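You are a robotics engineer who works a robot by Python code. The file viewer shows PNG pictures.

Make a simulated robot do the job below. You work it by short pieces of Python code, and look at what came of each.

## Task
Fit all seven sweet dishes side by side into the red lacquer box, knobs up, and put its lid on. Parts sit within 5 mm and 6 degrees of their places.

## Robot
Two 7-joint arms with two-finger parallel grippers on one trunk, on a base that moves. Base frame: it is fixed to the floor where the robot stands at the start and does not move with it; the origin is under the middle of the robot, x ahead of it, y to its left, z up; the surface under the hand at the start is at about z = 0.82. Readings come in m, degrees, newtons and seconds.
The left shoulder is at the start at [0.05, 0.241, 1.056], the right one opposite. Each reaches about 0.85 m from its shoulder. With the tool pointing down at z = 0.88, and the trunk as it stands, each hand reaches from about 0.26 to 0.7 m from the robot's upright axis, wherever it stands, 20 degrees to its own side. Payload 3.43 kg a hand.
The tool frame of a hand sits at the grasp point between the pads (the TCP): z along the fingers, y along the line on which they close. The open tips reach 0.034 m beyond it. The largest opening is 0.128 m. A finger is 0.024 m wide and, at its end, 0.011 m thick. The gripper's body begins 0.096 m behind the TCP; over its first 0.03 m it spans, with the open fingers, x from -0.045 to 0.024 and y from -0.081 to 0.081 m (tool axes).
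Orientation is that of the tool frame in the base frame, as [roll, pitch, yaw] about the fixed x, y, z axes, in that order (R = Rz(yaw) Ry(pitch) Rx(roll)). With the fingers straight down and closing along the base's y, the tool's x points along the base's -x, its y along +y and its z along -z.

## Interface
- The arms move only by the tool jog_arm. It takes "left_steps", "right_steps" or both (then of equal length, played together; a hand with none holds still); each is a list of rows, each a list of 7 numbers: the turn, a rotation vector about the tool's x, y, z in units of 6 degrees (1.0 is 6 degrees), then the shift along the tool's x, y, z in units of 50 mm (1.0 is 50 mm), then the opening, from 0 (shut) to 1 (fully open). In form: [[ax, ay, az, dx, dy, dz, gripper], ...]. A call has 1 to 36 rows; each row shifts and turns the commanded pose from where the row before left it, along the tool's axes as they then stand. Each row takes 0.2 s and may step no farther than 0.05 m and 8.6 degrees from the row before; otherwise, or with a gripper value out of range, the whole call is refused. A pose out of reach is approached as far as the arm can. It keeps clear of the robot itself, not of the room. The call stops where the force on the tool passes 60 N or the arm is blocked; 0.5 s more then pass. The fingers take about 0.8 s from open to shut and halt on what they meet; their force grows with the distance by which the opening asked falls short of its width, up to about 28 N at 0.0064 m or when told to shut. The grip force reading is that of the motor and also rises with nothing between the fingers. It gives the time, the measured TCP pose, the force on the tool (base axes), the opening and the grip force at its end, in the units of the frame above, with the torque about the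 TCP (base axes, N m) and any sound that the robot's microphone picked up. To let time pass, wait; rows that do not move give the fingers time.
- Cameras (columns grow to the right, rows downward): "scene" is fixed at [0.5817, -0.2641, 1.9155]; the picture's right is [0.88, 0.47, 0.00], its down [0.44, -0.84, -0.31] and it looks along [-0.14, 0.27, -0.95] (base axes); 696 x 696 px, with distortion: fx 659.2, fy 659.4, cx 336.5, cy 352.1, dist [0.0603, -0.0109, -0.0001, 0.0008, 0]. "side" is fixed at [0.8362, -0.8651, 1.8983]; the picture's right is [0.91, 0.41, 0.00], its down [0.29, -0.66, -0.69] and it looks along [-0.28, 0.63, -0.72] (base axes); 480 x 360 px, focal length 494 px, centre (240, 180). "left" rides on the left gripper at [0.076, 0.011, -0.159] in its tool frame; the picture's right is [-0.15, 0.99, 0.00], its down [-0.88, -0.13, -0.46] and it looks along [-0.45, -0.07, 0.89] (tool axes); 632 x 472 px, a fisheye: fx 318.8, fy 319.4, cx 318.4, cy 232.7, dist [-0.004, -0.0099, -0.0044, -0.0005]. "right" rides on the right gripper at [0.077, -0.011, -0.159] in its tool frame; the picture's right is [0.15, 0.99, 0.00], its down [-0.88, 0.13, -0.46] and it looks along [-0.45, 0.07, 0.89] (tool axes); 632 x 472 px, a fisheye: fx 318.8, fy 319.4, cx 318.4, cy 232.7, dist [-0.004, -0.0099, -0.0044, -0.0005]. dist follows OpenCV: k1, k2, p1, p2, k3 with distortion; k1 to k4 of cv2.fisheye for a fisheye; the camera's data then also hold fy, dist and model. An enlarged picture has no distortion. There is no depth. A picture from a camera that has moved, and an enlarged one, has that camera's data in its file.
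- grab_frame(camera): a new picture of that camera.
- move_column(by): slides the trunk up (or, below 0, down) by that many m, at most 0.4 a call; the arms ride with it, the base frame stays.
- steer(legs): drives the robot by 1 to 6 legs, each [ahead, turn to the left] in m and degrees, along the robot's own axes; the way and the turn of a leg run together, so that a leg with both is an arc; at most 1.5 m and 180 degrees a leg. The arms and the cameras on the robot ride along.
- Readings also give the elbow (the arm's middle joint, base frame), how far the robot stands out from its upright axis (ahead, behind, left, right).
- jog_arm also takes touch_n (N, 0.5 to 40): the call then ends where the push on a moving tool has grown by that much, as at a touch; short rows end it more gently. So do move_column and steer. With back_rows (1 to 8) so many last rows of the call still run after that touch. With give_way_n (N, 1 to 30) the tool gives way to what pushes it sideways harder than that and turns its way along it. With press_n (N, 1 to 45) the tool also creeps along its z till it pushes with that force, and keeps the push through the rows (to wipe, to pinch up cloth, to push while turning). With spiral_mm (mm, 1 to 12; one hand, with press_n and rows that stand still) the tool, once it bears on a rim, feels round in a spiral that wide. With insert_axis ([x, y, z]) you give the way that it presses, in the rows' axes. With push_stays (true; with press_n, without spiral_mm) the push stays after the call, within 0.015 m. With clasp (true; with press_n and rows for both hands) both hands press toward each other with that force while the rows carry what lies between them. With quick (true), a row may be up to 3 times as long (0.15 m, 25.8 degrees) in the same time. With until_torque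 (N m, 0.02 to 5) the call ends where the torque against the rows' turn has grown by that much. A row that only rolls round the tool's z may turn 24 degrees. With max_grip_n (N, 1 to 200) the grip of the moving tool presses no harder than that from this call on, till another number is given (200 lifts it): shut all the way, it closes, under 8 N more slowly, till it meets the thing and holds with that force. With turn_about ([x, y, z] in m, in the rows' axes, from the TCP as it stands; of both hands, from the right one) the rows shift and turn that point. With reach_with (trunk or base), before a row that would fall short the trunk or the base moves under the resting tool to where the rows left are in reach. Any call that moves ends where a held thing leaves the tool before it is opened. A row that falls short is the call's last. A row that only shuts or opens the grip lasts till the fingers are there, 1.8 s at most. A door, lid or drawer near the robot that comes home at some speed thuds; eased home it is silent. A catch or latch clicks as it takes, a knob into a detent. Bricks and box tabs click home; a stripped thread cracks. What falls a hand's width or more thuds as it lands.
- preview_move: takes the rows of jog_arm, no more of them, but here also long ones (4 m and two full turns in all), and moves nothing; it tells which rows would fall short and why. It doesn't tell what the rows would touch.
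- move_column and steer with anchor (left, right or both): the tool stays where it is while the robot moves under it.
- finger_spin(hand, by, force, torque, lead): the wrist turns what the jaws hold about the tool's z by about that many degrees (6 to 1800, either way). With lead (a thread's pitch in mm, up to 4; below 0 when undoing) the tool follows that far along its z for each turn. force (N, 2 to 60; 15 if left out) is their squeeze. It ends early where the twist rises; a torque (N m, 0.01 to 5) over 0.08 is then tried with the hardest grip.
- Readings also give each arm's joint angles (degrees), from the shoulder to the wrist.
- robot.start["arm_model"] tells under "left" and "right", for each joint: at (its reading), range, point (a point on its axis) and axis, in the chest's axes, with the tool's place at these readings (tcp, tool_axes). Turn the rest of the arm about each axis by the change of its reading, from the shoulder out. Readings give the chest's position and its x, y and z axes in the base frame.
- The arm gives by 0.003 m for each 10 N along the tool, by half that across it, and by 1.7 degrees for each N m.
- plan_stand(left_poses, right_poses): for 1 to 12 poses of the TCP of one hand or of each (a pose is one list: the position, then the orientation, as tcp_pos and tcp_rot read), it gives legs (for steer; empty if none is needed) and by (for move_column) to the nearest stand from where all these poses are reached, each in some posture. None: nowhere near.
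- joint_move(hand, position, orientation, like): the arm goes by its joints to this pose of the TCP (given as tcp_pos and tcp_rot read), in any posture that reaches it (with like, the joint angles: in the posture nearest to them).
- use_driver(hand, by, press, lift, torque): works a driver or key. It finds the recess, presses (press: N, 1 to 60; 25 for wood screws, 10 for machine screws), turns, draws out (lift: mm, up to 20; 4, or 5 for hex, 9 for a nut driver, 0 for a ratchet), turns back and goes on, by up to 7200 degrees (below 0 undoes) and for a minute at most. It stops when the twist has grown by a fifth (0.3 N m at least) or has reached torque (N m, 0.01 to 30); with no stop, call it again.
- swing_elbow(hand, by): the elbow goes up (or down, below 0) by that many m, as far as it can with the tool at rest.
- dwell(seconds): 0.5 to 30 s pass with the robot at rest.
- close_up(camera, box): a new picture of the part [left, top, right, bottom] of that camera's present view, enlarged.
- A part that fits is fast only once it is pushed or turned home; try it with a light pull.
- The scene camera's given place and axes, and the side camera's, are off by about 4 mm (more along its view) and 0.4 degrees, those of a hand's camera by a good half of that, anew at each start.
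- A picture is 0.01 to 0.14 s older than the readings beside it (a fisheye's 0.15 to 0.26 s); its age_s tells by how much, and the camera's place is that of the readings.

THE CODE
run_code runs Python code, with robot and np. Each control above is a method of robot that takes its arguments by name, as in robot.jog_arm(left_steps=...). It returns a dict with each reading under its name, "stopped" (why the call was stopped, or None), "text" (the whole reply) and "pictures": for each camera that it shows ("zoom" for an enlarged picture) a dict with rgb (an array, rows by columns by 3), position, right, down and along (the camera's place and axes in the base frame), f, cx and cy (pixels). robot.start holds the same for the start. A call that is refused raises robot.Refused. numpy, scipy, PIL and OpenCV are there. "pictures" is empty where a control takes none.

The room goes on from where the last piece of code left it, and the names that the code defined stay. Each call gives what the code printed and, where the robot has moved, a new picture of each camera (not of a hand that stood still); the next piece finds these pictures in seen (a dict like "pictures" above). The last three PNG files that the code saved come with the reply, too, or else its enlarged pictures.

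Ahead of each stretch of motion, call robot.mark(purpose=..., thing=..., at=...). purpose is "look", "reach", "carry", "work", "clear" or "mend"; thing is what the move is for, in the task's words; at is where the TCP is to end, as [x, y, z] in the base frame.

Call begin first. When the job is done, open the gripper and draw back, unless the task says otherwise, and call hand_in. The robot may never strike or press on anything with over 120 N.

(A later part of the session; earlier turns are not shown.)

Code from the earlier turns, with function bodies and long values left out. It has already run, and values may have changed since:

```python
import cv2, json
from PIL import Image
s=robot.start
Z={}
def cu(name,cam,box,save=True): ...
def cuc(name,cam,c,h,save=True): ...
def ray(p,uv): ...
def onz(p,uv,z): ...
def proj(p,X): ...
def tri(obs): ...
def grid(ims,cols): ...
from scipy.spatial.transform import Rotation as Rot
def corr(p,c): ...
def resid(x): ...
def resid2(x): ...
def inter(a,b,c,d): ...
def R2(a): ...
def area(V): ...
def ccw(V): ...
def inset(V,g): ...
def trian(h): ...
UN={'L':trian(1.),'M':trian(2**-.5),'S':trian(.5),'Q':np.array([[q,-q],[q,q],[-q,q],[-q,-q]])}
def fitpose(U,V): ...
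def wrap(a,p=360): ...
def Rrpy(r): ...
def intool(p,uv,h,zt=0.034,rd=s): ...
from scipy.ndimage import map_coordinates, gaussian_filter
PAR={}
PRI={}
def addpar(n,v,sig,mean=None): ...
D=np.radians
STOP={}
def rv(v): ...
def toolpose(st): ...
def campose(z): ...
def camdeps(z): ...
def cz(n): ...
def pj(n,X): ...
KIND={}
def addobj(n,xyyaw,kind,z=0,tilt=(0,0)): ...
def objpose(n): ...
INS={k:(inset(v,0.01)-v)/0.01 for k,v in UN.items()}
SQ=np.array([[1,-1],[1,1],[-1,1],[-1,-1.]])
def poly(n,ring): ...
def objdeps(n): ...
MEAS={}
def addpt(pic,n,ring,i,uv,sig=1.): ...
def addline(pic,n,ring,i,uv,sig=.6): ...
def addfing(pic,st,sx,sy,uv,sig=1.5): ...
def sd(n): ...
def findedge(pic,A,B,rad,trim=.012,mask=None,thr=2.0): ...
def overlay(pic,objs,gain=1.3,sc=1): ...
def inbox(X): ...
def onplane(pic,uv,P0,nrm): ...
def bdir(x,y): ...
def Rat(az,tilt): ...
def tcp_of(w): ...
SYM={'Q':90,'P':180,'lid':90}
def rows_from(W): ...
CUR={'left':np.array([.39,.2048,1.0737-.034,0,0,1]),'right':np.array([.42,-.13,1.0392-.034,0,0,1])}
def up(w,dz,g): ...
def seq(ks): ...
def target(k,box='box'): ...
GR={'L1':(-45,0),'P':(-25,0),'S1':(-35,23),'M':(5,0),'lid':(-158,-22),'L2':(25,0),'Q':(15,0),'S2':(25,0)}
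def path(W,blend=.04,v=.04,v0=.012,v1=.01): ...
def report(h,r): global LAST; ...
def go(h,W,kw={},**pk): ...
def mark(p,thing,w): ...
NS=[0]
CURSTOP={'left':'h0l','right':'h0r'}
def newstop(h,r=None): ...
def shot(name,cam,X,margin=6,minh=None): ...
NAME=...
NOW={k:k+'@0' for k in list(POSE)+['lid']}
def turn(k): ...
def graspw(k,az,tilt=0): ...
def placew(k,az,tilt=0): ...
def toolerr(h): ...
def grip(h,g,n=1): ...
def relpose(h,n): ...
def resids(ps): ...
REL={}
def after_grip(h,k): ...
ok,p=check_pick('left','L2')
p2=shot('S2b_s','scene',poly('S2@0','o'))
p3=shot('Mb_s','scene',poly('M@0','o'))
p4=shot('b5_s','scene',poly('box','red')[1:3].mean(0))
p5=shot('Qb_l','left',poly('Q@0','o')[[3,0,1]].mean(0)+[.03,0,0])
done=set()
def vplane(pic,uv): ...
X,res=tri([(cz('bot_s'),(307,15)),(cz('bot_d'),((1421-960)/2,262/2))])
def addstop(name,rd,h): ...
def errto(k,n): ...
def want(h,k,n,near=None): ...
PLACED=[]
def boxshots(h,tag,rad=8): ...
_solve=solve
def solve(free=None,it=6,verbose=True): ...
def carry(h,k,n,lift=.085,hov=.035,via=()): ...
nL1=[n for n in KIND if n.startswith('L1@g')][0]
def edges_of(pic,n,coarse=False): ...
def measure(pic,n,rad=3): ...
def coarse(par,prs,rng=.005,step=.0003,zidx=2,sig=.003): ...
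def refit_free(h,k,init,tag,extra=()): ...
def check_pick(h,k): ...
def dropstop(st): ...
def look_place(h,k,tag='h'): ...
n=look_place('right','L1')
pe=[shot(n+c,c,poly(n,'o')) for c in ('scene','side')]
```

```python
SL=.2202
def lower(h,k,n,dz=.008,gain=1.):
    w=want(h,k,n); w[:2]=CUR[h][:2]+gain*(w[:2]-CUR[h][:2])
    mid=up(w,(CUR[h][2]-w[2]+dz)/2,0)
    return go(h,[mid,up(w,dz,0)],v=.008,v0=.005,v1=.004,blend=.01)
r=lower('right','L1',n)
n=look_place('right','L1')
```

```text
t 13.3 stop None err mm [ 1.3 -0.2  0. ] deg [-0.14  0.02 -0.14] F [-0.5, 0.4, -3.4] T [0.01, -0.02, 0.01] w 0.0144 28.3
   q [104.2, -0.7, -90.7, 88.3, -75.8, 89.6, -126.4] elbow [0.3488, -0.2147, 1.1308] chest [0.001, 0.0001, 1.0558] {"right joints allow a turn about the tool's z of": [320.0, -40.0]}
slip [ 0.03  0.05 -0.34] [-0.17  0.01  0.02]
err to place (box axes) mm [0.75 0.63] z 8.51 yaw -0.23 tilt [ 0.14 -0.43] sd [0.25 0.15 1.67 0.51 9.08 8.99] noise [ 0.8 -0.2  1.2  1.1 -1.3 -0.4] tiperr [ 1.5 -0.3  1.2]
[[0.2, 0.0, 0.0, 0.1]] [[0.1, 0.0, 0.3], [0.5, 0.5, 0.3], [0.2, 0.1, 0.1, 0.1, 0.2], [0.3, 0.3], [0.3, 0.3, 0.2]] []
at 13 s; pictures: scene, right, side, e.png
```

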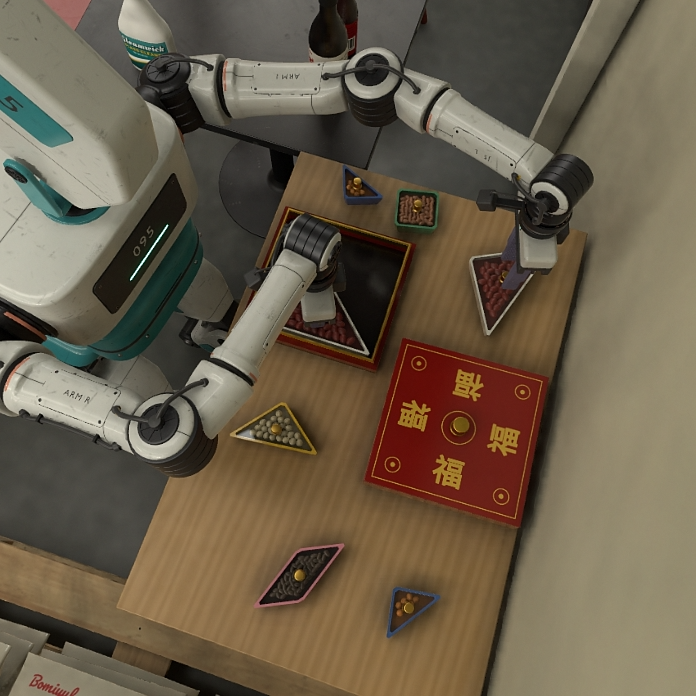

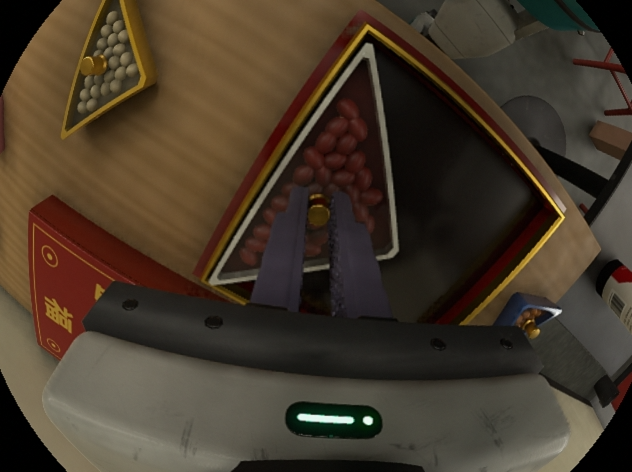

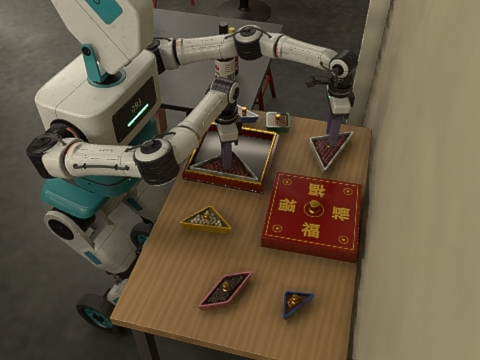

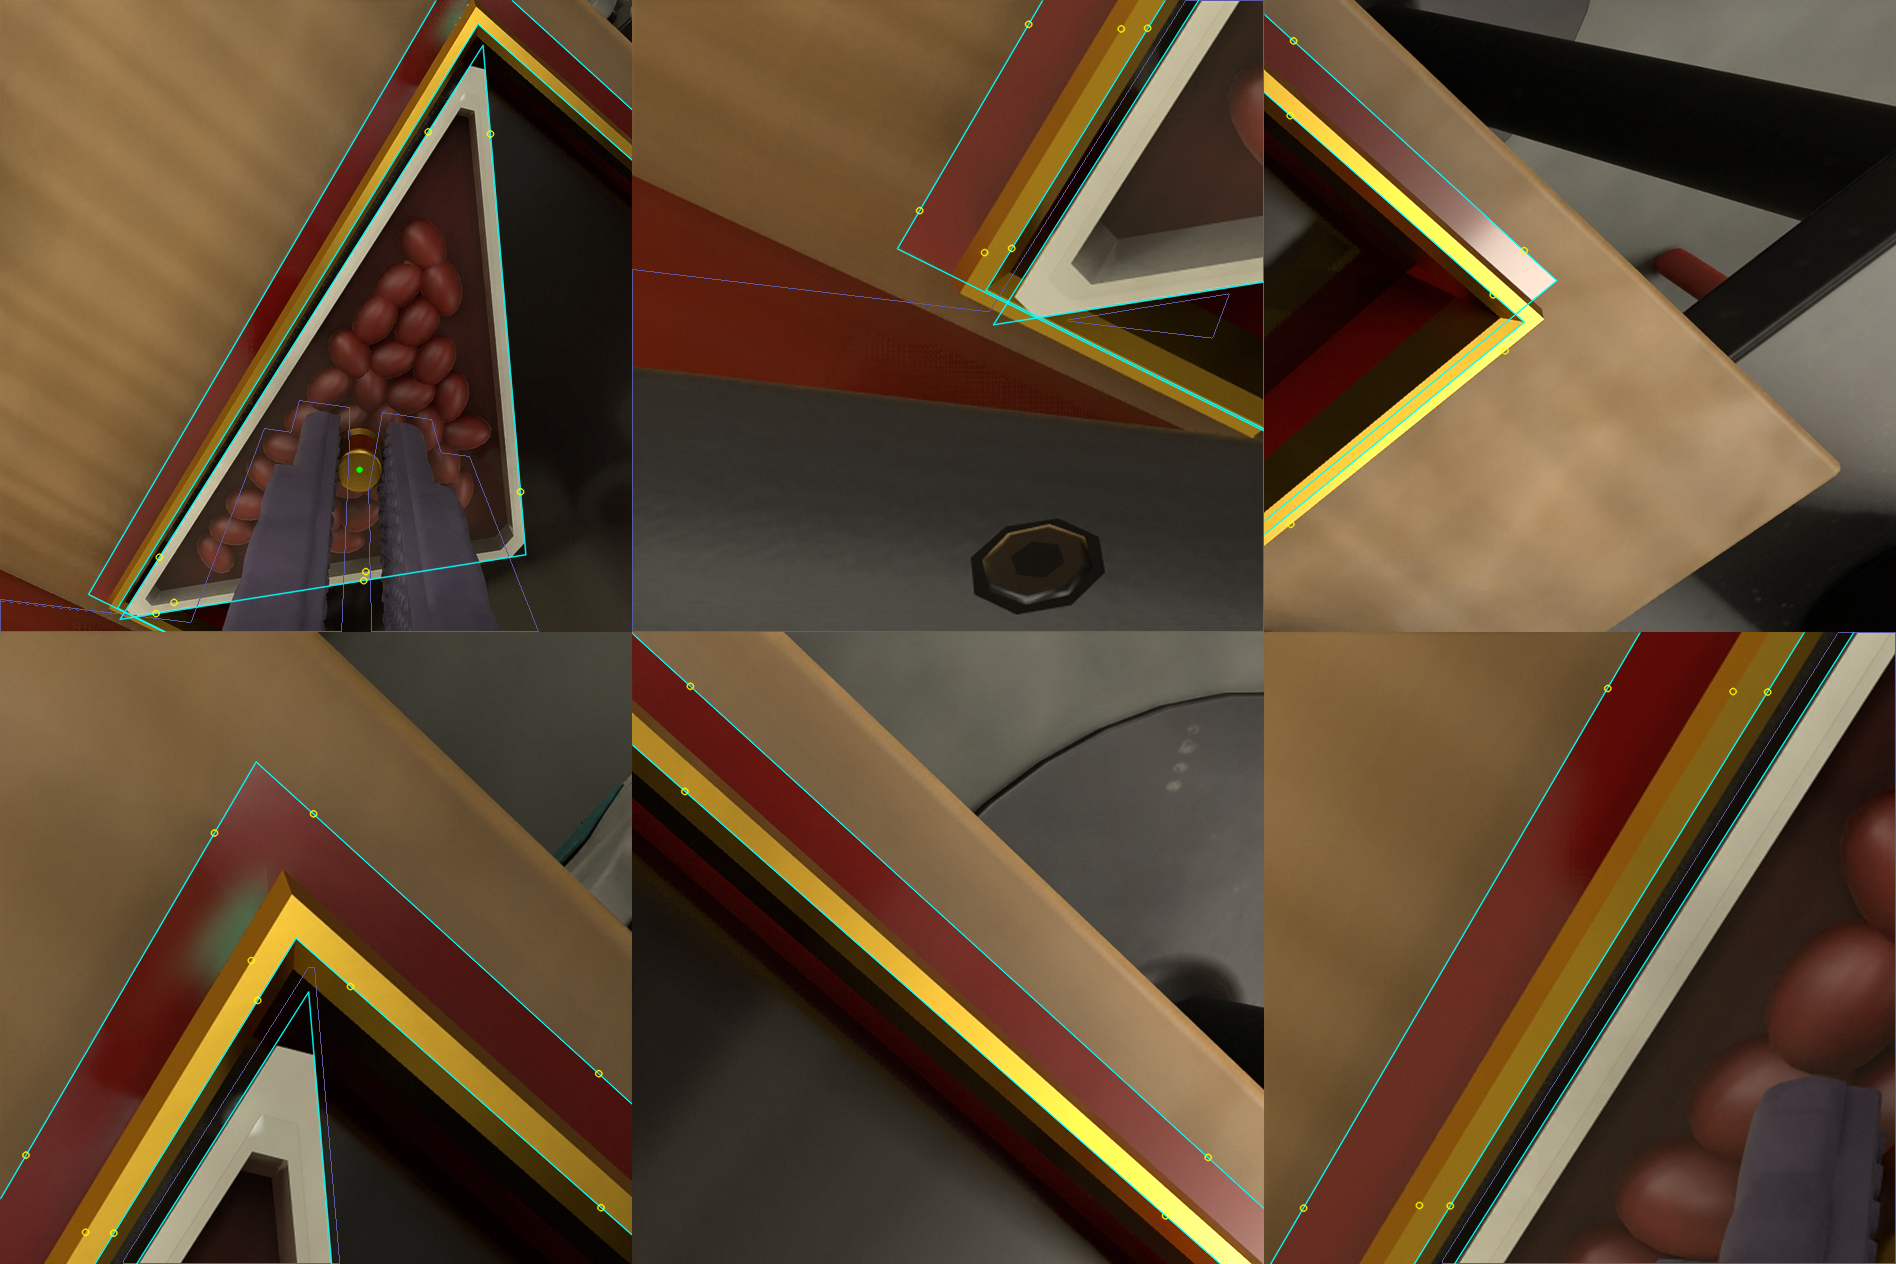

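```python
def setdown(h,k,n,bias=(0,0),tn=3.5,over=.0015,ygain=.5):
    te=toolerr(h)[0]
    w=want(h,k,n); w[:2]+=R2(PAR[NOW['box']][2])@np.array(bias); w[3]=CUR[h][3]+ygain*(w[3]-CUR[h][3])
    r=go(h,[up(w,(CUR[h][2]-w[2])/2,0),up(w,-over,0)],kw=dict(touch_n=tn),v=.003,v0=.003,v1=.0012,blend=.003)
    if r['stopped']:
        R=Rat(*CUR[h][3:5]); CUR[h][2]=r[h+'_tcp_pos'][2]+.034*R[2,2]
    n=look_place(h,k)
    if r['stopped']: CUR[h][2]+=toolerr(h)[0][2]-te[2]
    return n
n=setdown('right','L1',n,bias=(0,-.0001))
```

```text
t 14.8 stop stopped in row 5 (right hand): the force on the tool changed by as much as was asked; the commanded pose now lies on the row's line, as far along as the tool got err mm [ 1.3 -0.2  4.8] deg [-0.06  0.08 -0.05] F [1.0, 0.1, -2.1] T [0.02, 0.0, 0.02] w 0.0144 27.6
   q [103.6, -0.6, -91.1, 88.9, -76.3, 89.1, -126.1] elbow [0.3493, -0.2171, 1.1289] chest [0.0009, 0.0001, 1.0557] {"right joints allow a turn about the tool's z of": [320.0, -40.0], 'stopped in row 5 (right hand)': "the force on the tool changed by as much as was asked; the commanded pose now lies on the row's line, as far along as the tool got"}
slip [-0.02  0.04  0.04] [-0.09  0.03 -0.06]
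err to place (box axes) mm [-0.08  0.12] z 0.94 yaw -0.14 tilt [ 0.15 -0.35] sd [0.25 0.15 1.67 0.51 9.12 8.98] noise [ 0.8  0.  -1.2 -1.2 -2.2 -3.5] tiperr [ 1.4 -0.2 -1.2]
[[0.1, 0.0, 0.0, 0.1]] [[0.1, 0.2, 0.2], [0.7, 0.2, 0.3], [0.1, 0.1, 0.2, 0.2, 0.0], [0.3, 0.2], [0.1, 0.2, 0.4]] []
at 15 s; pictures: scene, right, side, e.png
```

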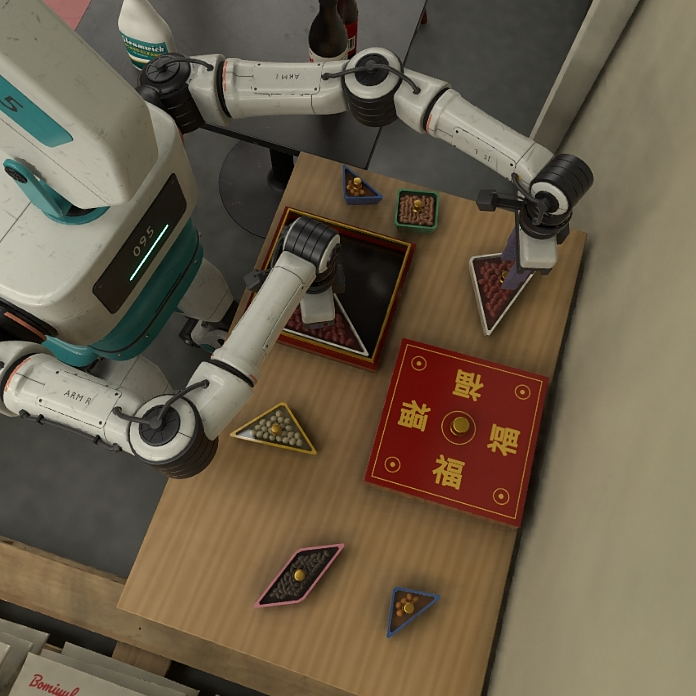

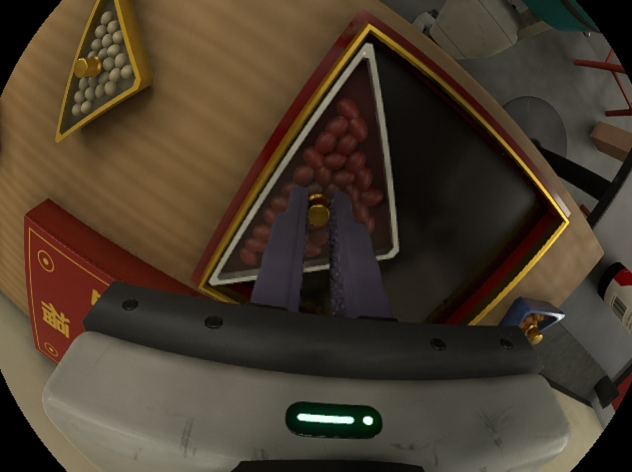

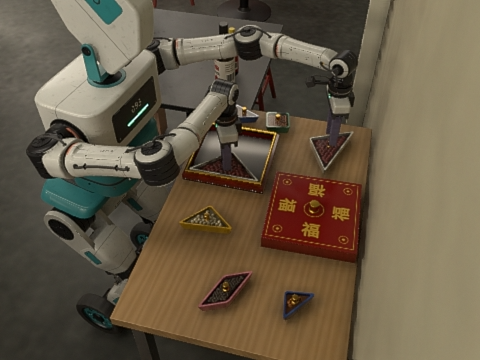

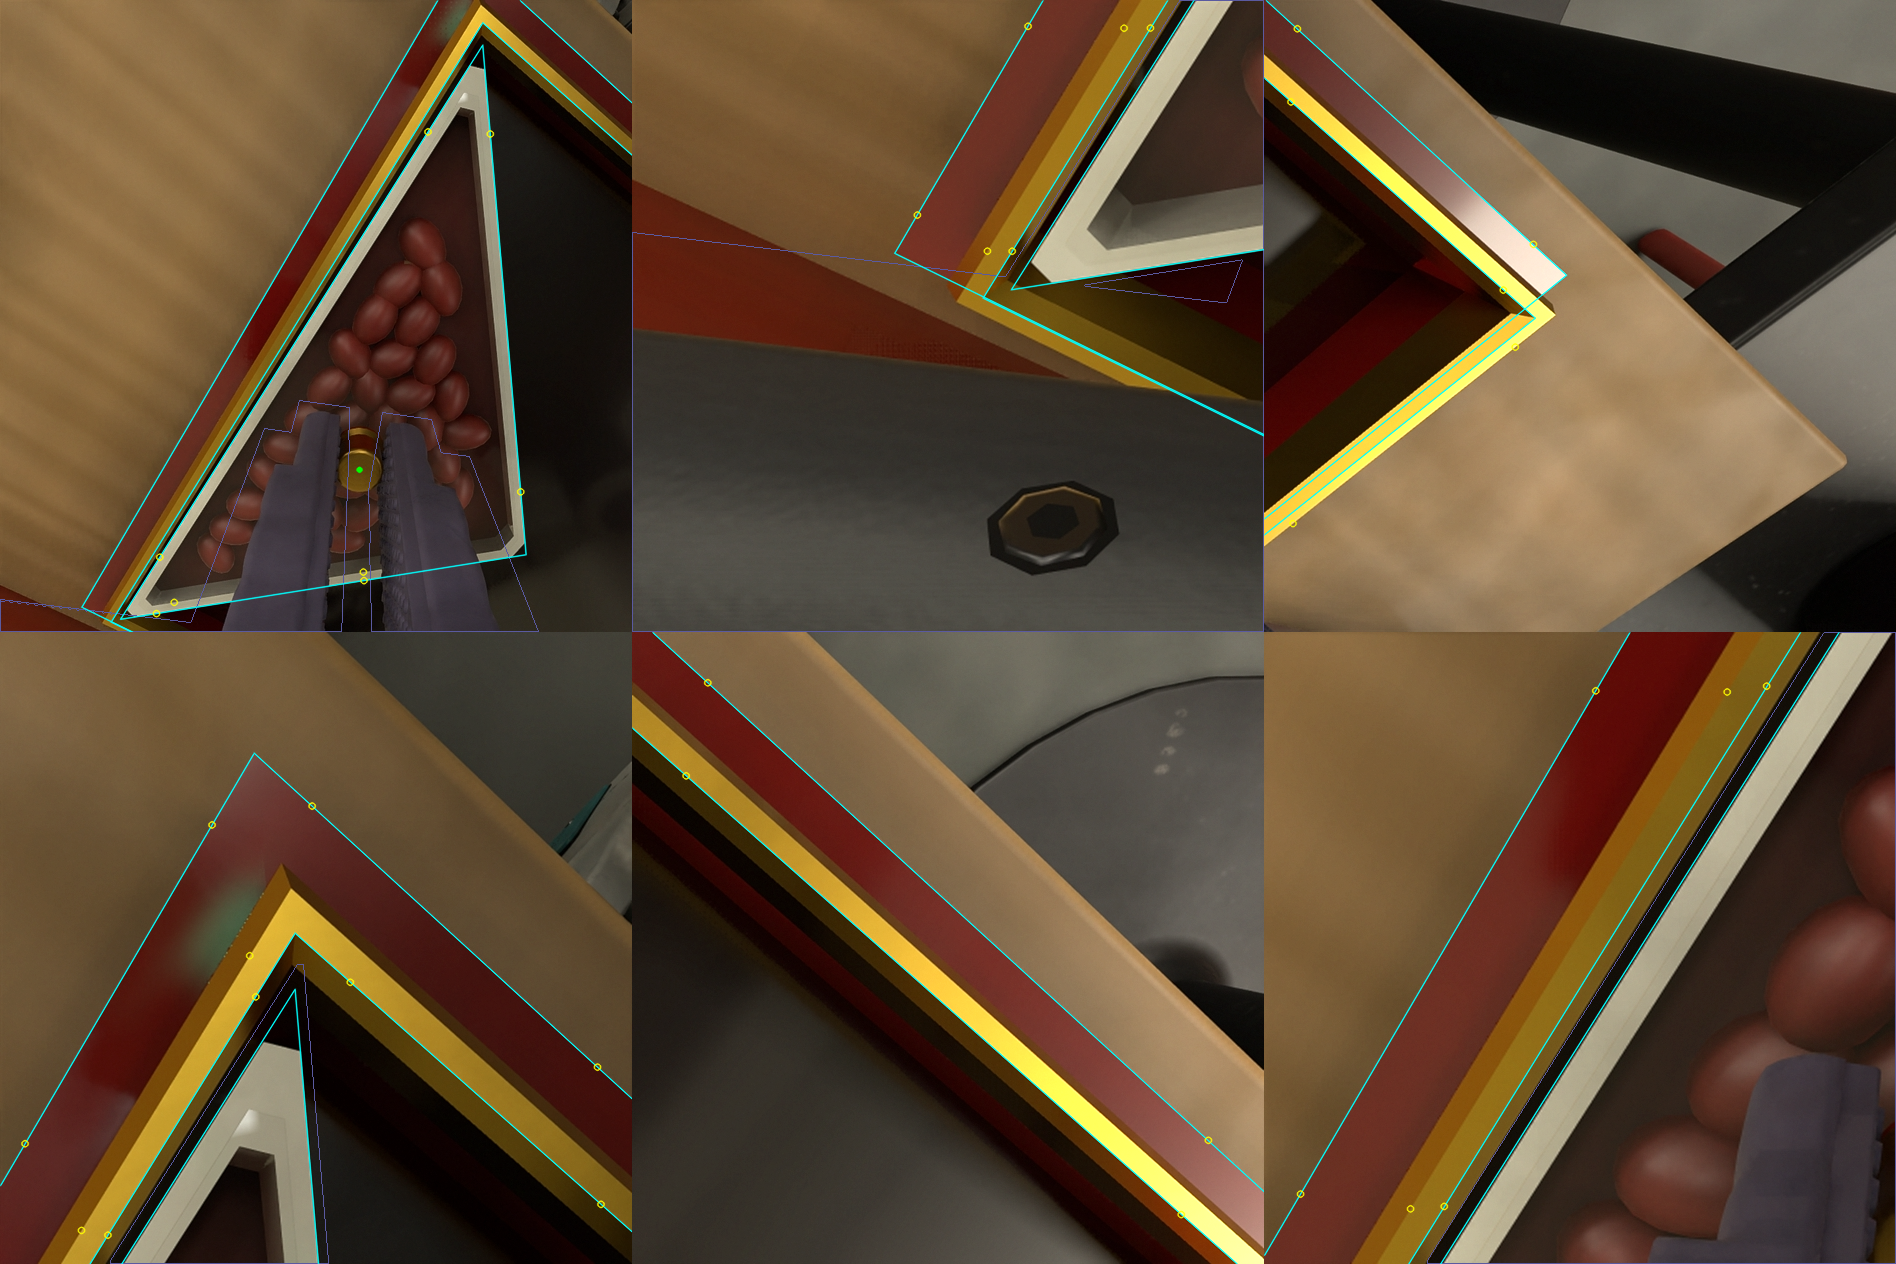

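```python
PAR['shape'][5]=PRI['shape'][0][5]=.0075
def release(h,k,n,g=.27):
    mark('clear',NAME[k],up(CUR[h],.04,g)); st0=CURSTOP[h]
    r=grip(h,g); st=newstop(h); PAR[st][:3]=toolpose(st0)[0]-STOP[st][0]
    m=k+'@in'; addobj(m,PAR[n][:3],'box'); NOW[k]=m
    pb=boxshots(h,st); p=shot(m+st,h,poly(m,'o')); prs=[(q,NOW['box']) for q in pb]
    coarse(st,prs,rng=.003)
    for rad in (4,3):
        for q,o in prs: measure(q,o,rad)
        _solve([st],it=4,verbose=False)
    for rad in (6,3): measure(p,m,rad); _solve([m],it=4,verbose=False)
    PLACED.append(k); e,ea=errto(k,m); print('released',k,(R2(-PAR[NOW['box']][2])@e[:2]*1000).round(2),round(ea,2),resids([p]),resids(pb))
def prune():
    for n in [n for n in KIND if KIND[n]=='free' and n in PAR]:
        for kk in [kk for kk,me in MEAS.items() if n in me[0]]: del MEAS[kk]
        del PAR[n],KIND[n]
def scene_check(ks,cam='scene'):
    ims=[]
    for k in ks:
        n=NOW[k]; p=shot('chk%s%d%s'%(k,NS[0],cam),cam,poly(n,'red' if k=='box' else 'o')); measure(p,n,4); print(k,resids([p]),end='; '); ims.append(overlay(p,[n]))
        for kk in [kk for kk in MEAS if kk[0]==p]: del MEAS[kk]
    print(); return ims
def reach(h,k,rise=.065,hov=.025,via=()):
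    g=graspw(k,*GR[k]); mark('reach',NAME[k],g); op=.4 if k=='lid' else .32
    a=up(CUR[h],rise,CUR[h][5]); b=up(g,0,op); b[2]=max(a[2],g[2]+hov+.025)
    return go(h,[a,*via,b,up(g,hov,op)],blend=.035)
release('right','L1',n); prune(); solve(it=3); print(PAR['shape'])
scene_check(['P'])
r=reach('right','P')
ok,p=check_pick('right','P')
ok2,p2=check_pick('left','L2')
ims=scene_check(['L1','box','Q','S2','M'])
Image.fromarray(grid([overlay(p,[NOW['P']]),overlay(p2,[NOW['L2']]),ims[0],ims[1]],2)).save('e.png')
```

```text
t 15.3 stop None err mm [ 1.4 -0.1  2.5] deg [-0.12  0.16 -0.15] F [0.6, -0.6, 0.2] T [-0.01, -0.01, -0.01] w 0.0343 0.0
   q [103.6, -0.6, -91.1, 88.8, -76.3, 89.1, -126.1] elbow [0.3493, -0.2171, 1.1289] chest [0.0008, 0.0001, 1.0558] {'left_mean force': [-0.11, -0.14, 0.11], 'right_mean force': [0.15, -0.2, -0.81], "right joints allow a turn about the tool's z of": [320.0, -40.0]}
released L1 [0.14 0.34] -0.04 [[0.6, 0.6, 0.8, 0.3]] [[0.3, 0.3, 0.1], [0.6, 0.5, 0.4], [0.2, 0.0, 0.2, 0.3, 0.2], [0.4, 0.2], [0.1, 0.1, 0.5]]
n 624 med 0.16 >3: 2
[0.2201 0.0007 0.0036 0.8466 0.0172 0.0081]
P [[0.2, 0.1, 0.1, 0.4]]; 
t 18.9 stop None err mm [-0.8 -1.5  1. ] deg [ 0.27 -0.13 -0.3 ] F [0.4, 0.0, 0.0] T [0.02, 0.01, 0.02] w 0.0403 0.1
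   q [103.8, 43.2, -95.4, 75.6, -81.2, 96.2, -122.3] elbow [0.283, -0.4376, 1.1126] chest [0.0008, 0.0001, 1.056] {"right joints allow a turn about the tool's z of": [300.0, -50.0]}
check P True edges 6 sides 4 [0.1 0.5 1.7 0.5 0.3 0.2] tip err [-1.16 -1.9   0.05] [ 0.26 -0.13 -0.31] noise [-0.86 -1.31 -0.47 -0.22 -0.02 -0.23]
check L2 True edges 4 sides 3 [0.3 0.2 0.1 0.4] tip err [ 0.05 -0.7  -0.04] [ 0.27 -0.09 -0.08] noise [-0.25 -0.9  -0.8   0.15  0.11 -1.48]
L1 [[0.8, 0.5, 0.6, 0.6]]; box [[6.7, 0.4]]; Q [[0.1, 0.0, 0.1, 1.7, 0.1, 0.3]]; S2 [[0.3, 0.1, 0.2, 0.1, 0.2]]; M [[0.2, 0.2, 0.2]];
at 19 s; pictures: scene, right, side, e.png
```

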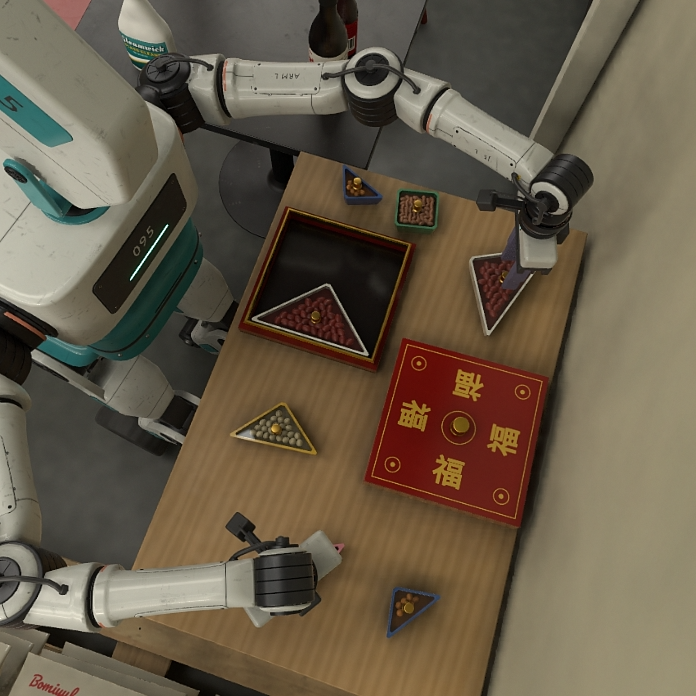

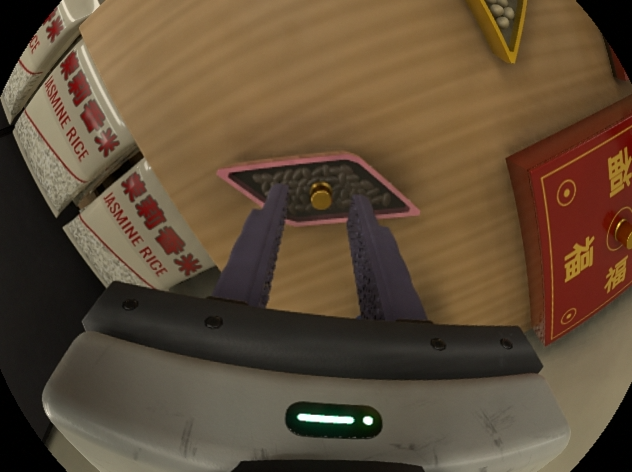

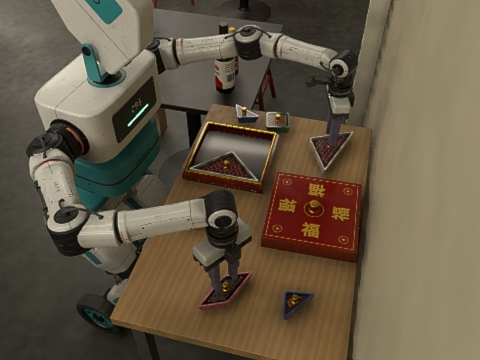

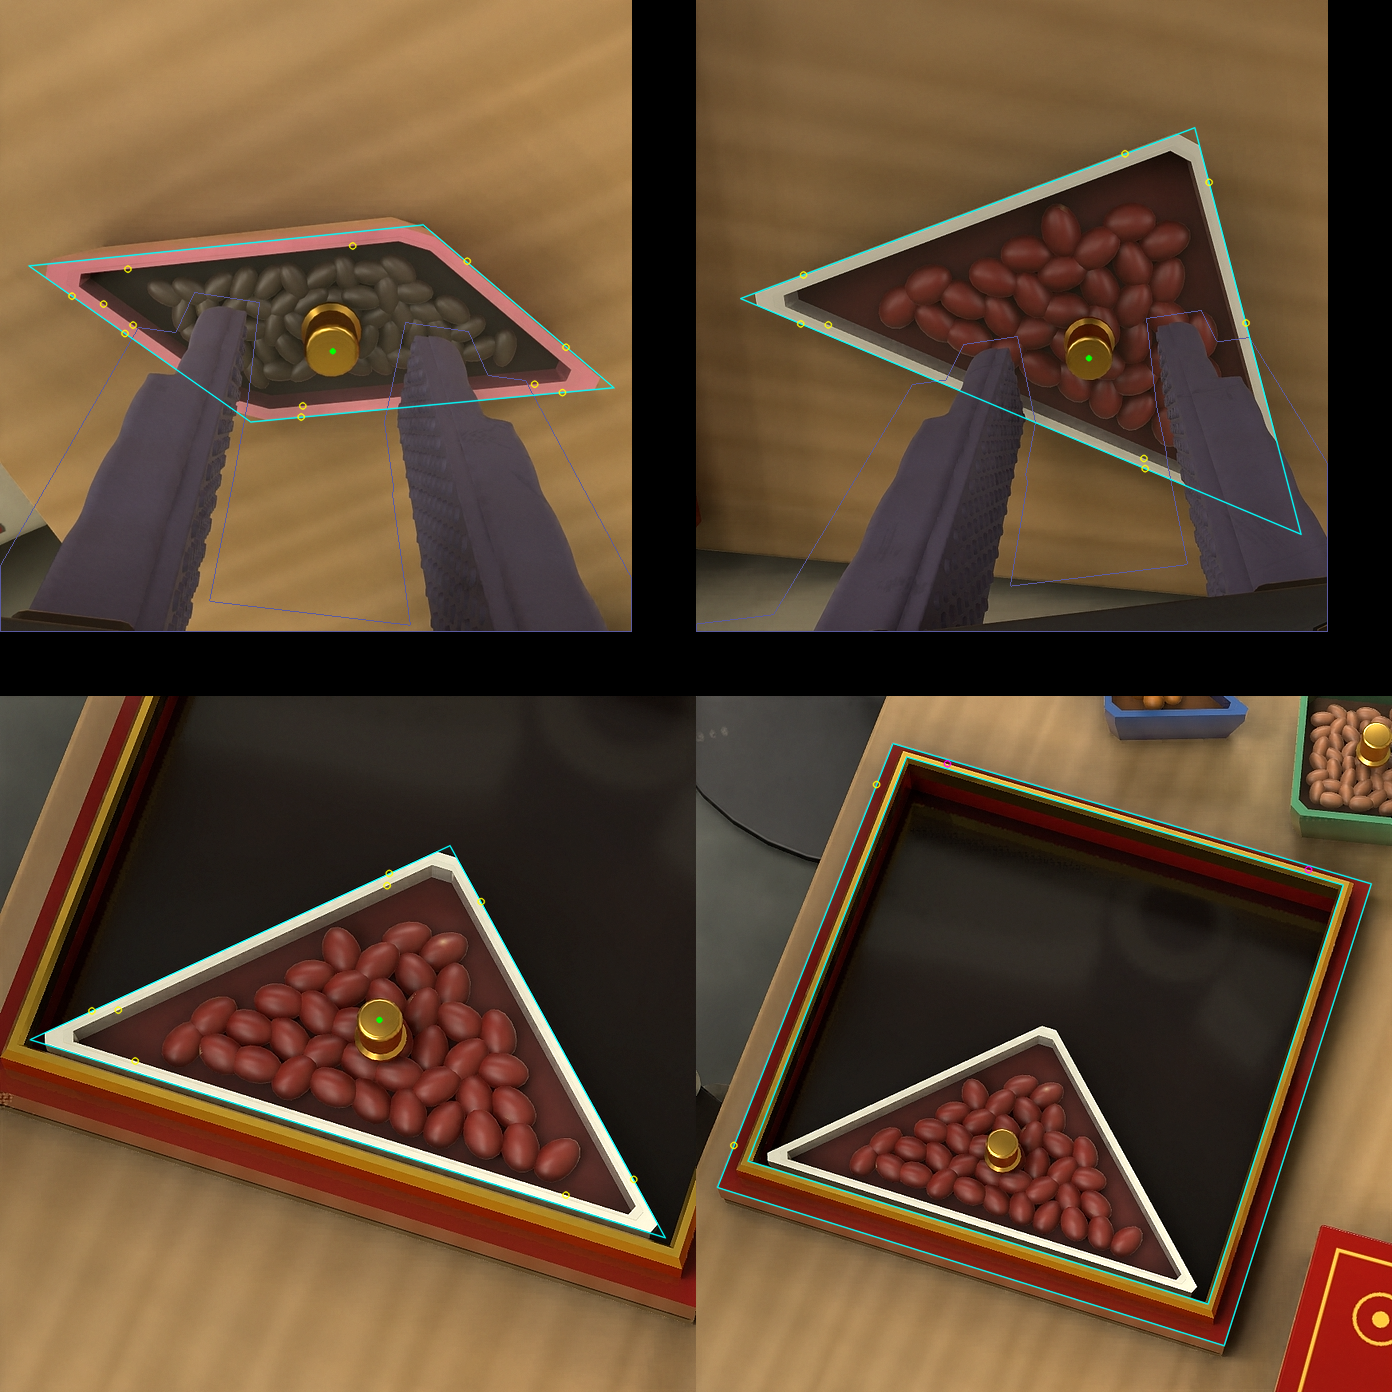

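```python
def pick(h,k):
    g=graspw(k,*GR[k]); mark('reach',NAME[k],g); g[:3]-=toolerr(h)[0]*.8; g[2]-=.0003
    op=CUR[h][5]; P=path([CUR[h],up(g,0,op)],v0=.008,v1=.005)
    r=robot.jog_arm(**{h+'_steps':rows_from(P)+[[0,0,0,0,0,0,0]]}); CUR[h]=np.r_[P[-1][:5],0]; report(h,r)
    n,ps=after_grip(h,k)
    assert (.021<r[h+'_gripper_width']<.027) if k=='lid' else (.012<r[h+'_gripper_width']<.0165)
    return n
n=pick('left','L2')
r=carry('left','L2',n,lift=.07)
n=look_place('left','L2')
```

```text
t 21.0 stop None err mm [-0.1  0.4  1.8] deg [ 0.27 -0.1   0.  ] F [0.1, 0.3, -0.3] T [-0.07, -0.06, -0.03] w 0.0147 27.5
   q [100.3, 25.6, -101.1, 40.5, -79.2, 92.7, -140.9] elbow [0.3315, 0.3573, 1.1044] chest [0.0008, 0.0001, 1.056] {"left joints allow a turn about the tool's z of": [30.0, -310.0]}
grip [0.6297 0.3039 0.8474] yaw chg 0.12 tilt [-0.04 -0.04] rel [-0.1 -0.1 38.8] [[0.1, 0.1, 0.1, 0.2]]
t 23.9 stop None err mm [-0.7 -0.6 -0.1] deg [ 0.14 -0.15 -0.22] F [-1.0, 0.3, -2.0] T [-0.01, -0.03, 0.0] w 0.0147 28.3
   q [113.2, 39.7, -99.1, 104.7, -71.6, 91.4, -72.9] elbow [0.2803, 0.4259, 1.1502] chest [0.0008, -0.0005, 1.0552] {"left joints allow a turn about the tool's z of": [100.0, -260.0]}
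slip [ 0.64 -0.17 -0.77] [ 0.02 -0.05  0.01]
err to place (box axes) mm [-2.41 -1.48] z 34.09 yaw -0.24 tilt [-0.06 -0.19] sd [ 0.14  0.2   2.02  0.53  4.89 14.51] noise [-1.5 -1.1 -1.6  1.5  0.8 -0.2] tiperr [-1.8 -1.3 -1.7]
[[0.1, 0.1, 0.1, 0.1]] [[0.3, 0.3], [0.2], [], [0.3], [0.7, 0.6]] [[0.2, 0.2, 1.2, 0.6]]
at 24 s; pictures: scene, left, side, e.png
```

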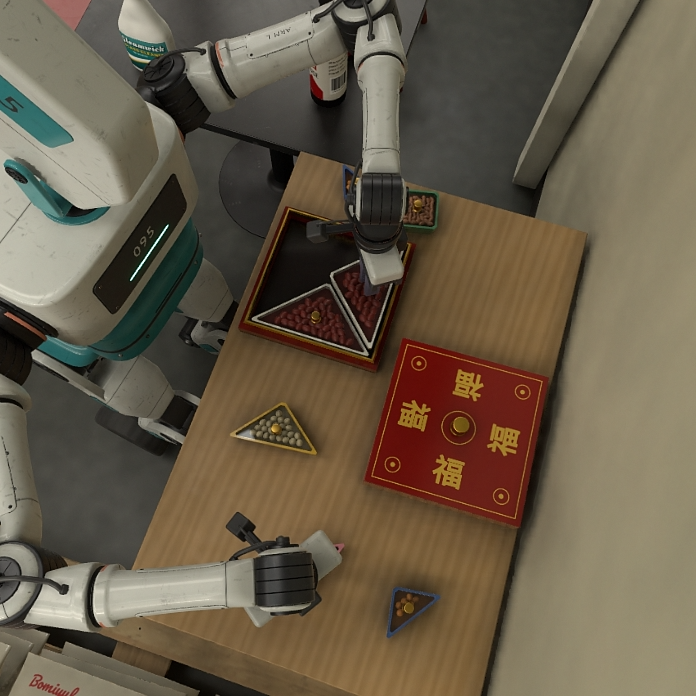

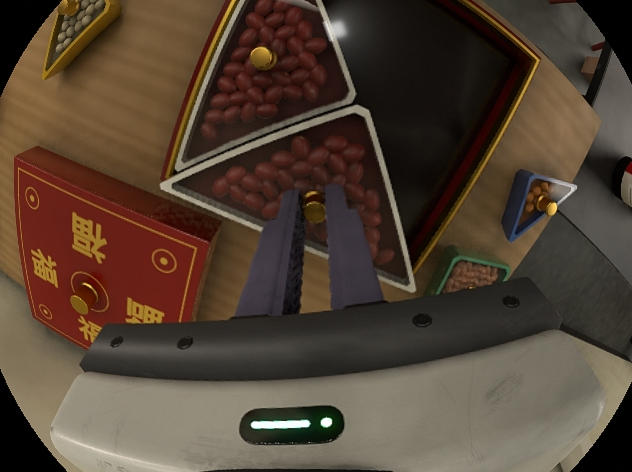

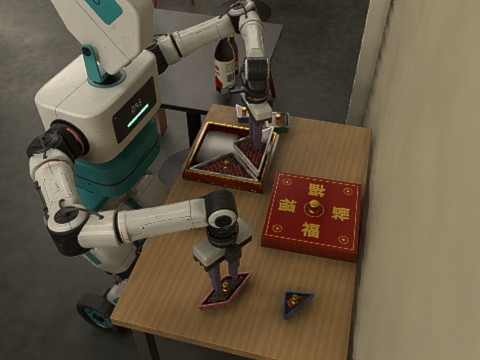

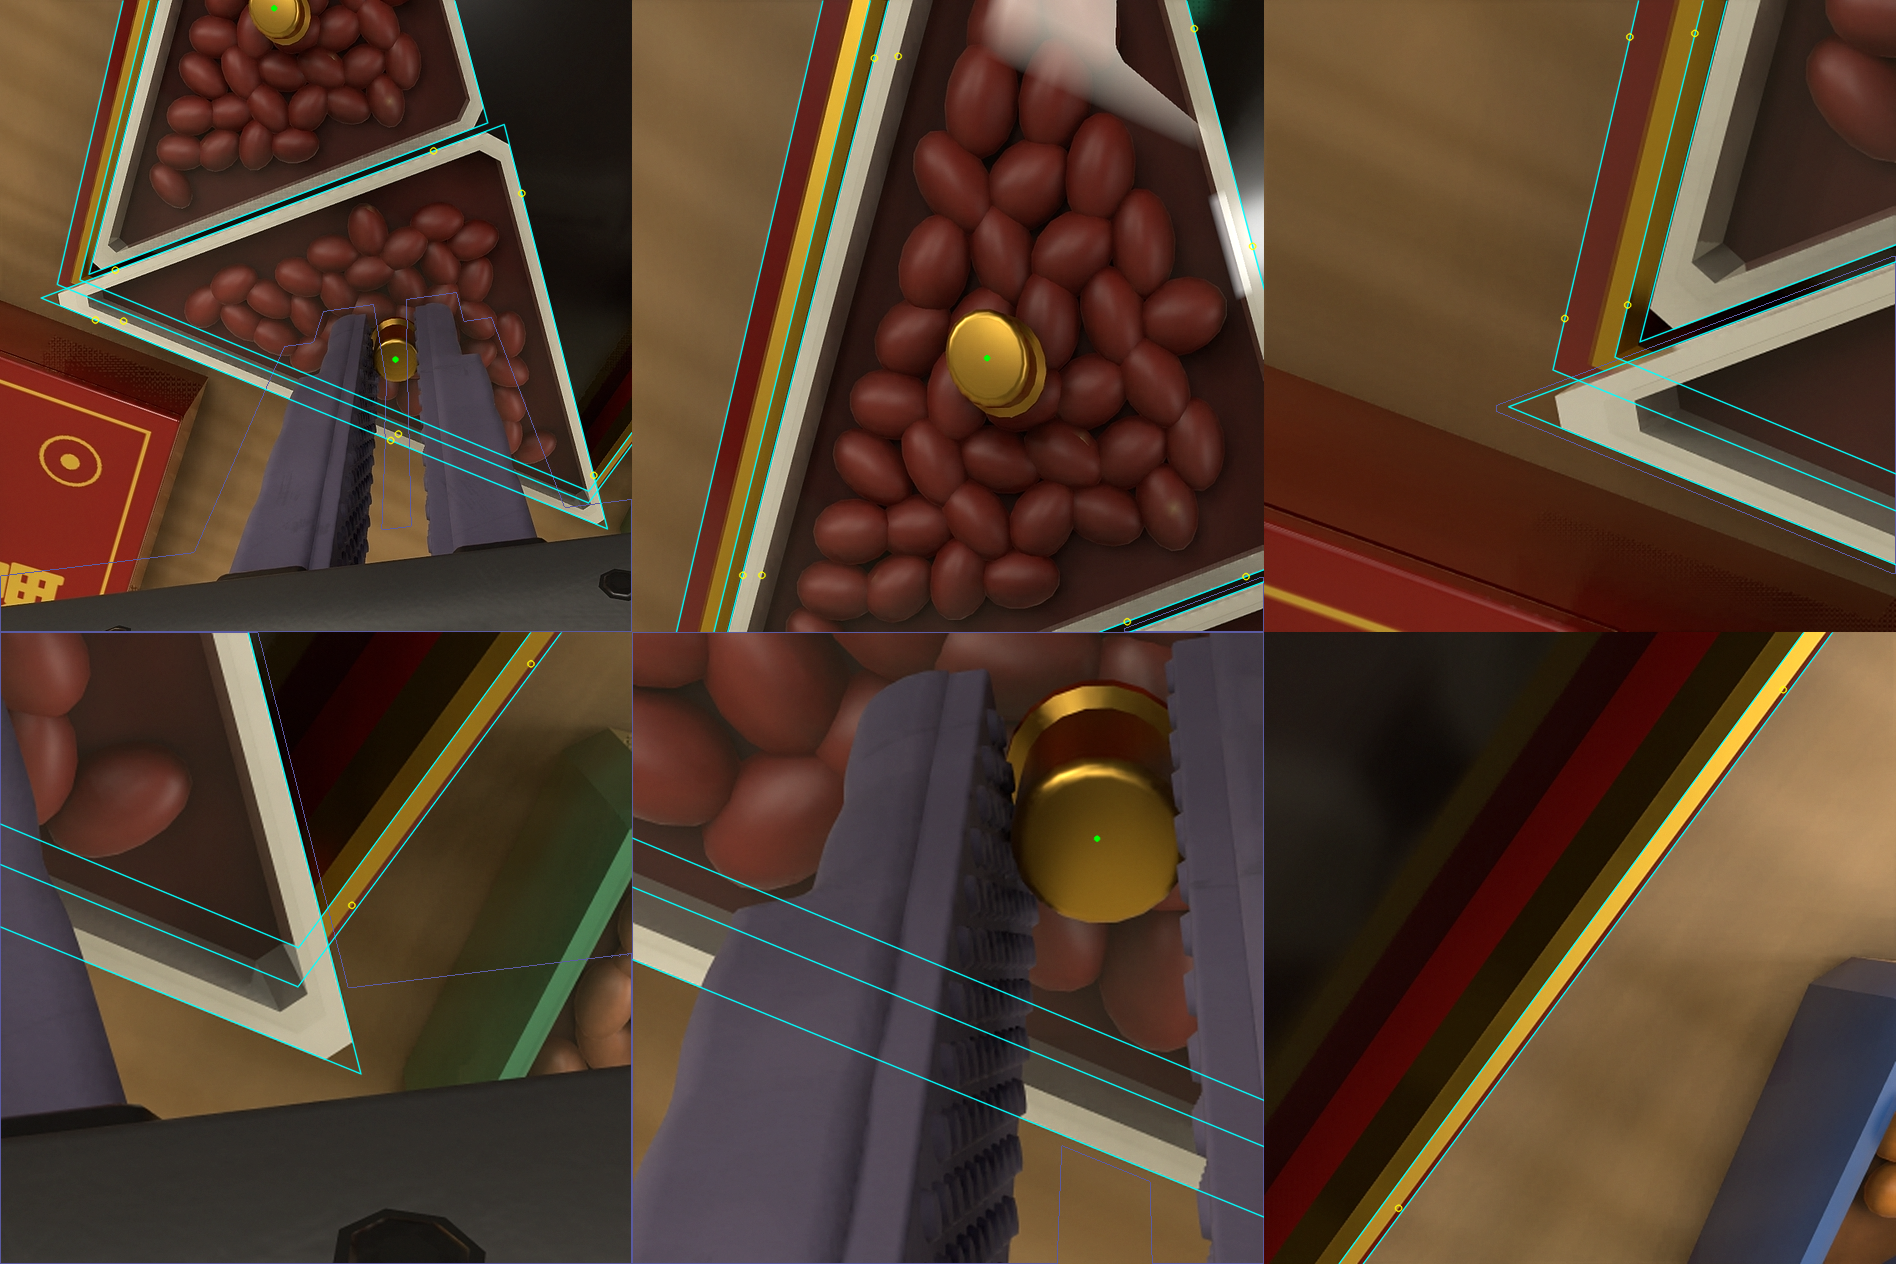

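```python
def refit_free(h,k,init,tag,extra=()):
    st=CURSTOP[h]; n='%s@%s'%(k,tag+st); t,R=init
    yaw=np.arctan2(R[1,0],R[0,0]); tl=Rot.from_matrix(R@rv([0,0,-yaw])).as_rotvec()
    addobj(n,[t[0],t[1],yaw],'free',t[2],tl[:2]); PRI[n][1][3:]=[.002,.007,.007]
    p=shot(n,h,poly(n,'o')); coarse(n,[(p,n)],rng=.003,zidx=None)
    for rad in (6,4,2.5): c=measure(p,n,rad); _solve([n],it=4,verbose=False)
    return n,[p]
r=lower('left','L2',n,gain=.85)
n=look_place('left','L2')
e,ea=errto('L2',n)
if np.linalg.norm(e[:2])<.0018 and abs(ea)<.8: n=setdown('left','L2',n,bias=(.0001,.0001))
```

```text
t 25.4 stop None err mm [-0.5  0.7 -0.5] deg [ 0.14 -0.   -0.16] F [-1.4, 0.5, -1.5] T [-0.04, 0.04, -0.15] w 0.0147 28.0
   q [110.4, 40.3, -100.5, 105.4, -74.5, 88.9, -72.7] elbow [0.2832, 0.4281, 1.1401] chest [0.0007, -0.0005, 1.0553] {"left joints allow a turn about the tool's z of": [100.0, -260.0]}
slip [-0.56  0.17  0.54] [0.01 0.04 0.07]
err to place (box axes) mm [1.47 0.75] z 8.17 yaw 0.06 tilt [-0.   -0.17] sd [0.13 0.16 1.72 0.39 4.19 6.95] noise [-0.3 -1.1 -0.7  3.  -1.5  1. ] tiperr [-0.4 -0.5 -1. ]
[[0.3, 0.4, 0.2, 0.2]] [[0.2, 0.4], [0.4], [0.3], [0.5, 0.8]] [[0.5, 1.3, 0.5]]
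t 27.0 stop stopped in row 5 (left hand): the force on the tool changed by as much as was asked; the commanded pose now lies on the row's line, as far along as the tool got err mm [-0.5  1.6  2.4] deg [ 0.14 -0.14 -0.03] F [0.2, 0.5, -2.2] T [-0.01, 0.0, -0.04] w 0.0147 28.5
   q [109.7, 40.5, -100.8, 106.2, -75.3, 88.1, -72.1] elbow [0.2851, 0.4252, 1.1335] chest [0.0008, -0.0004, 1.0552] {"left joints allow a turn about the tool's z of": [100.0, -260.0], 'stopped in row 5 (left hand)': "the force on the tool changed by as much as was asked; the commanded pose now lies on the row's line, as far along as the tool got"}
slip [-0.1   0.08  0.24] [-0.04 -0.03  0.06]
err to place (box axes) mm [4.98 0.96] z -0.15 yaw 0.03 tilt [-0.1  -0.17] sd [0.13 0.16 1.67 0.39 4.17 6.95] noise [ 4.4  0.1 -1.7  0.6  0.6 -0.2] tiperr [ 4.2  1.  -1.7]
[[0.1, 0.0, 0.1, 0.1]] [[0.5, 0.3, 0.1], [0.2], [0.3], [0.8, 0.6]] [[1.0, 1.8, 1.1]]
at 27 s; pictures: scene, left, side, e.png
```

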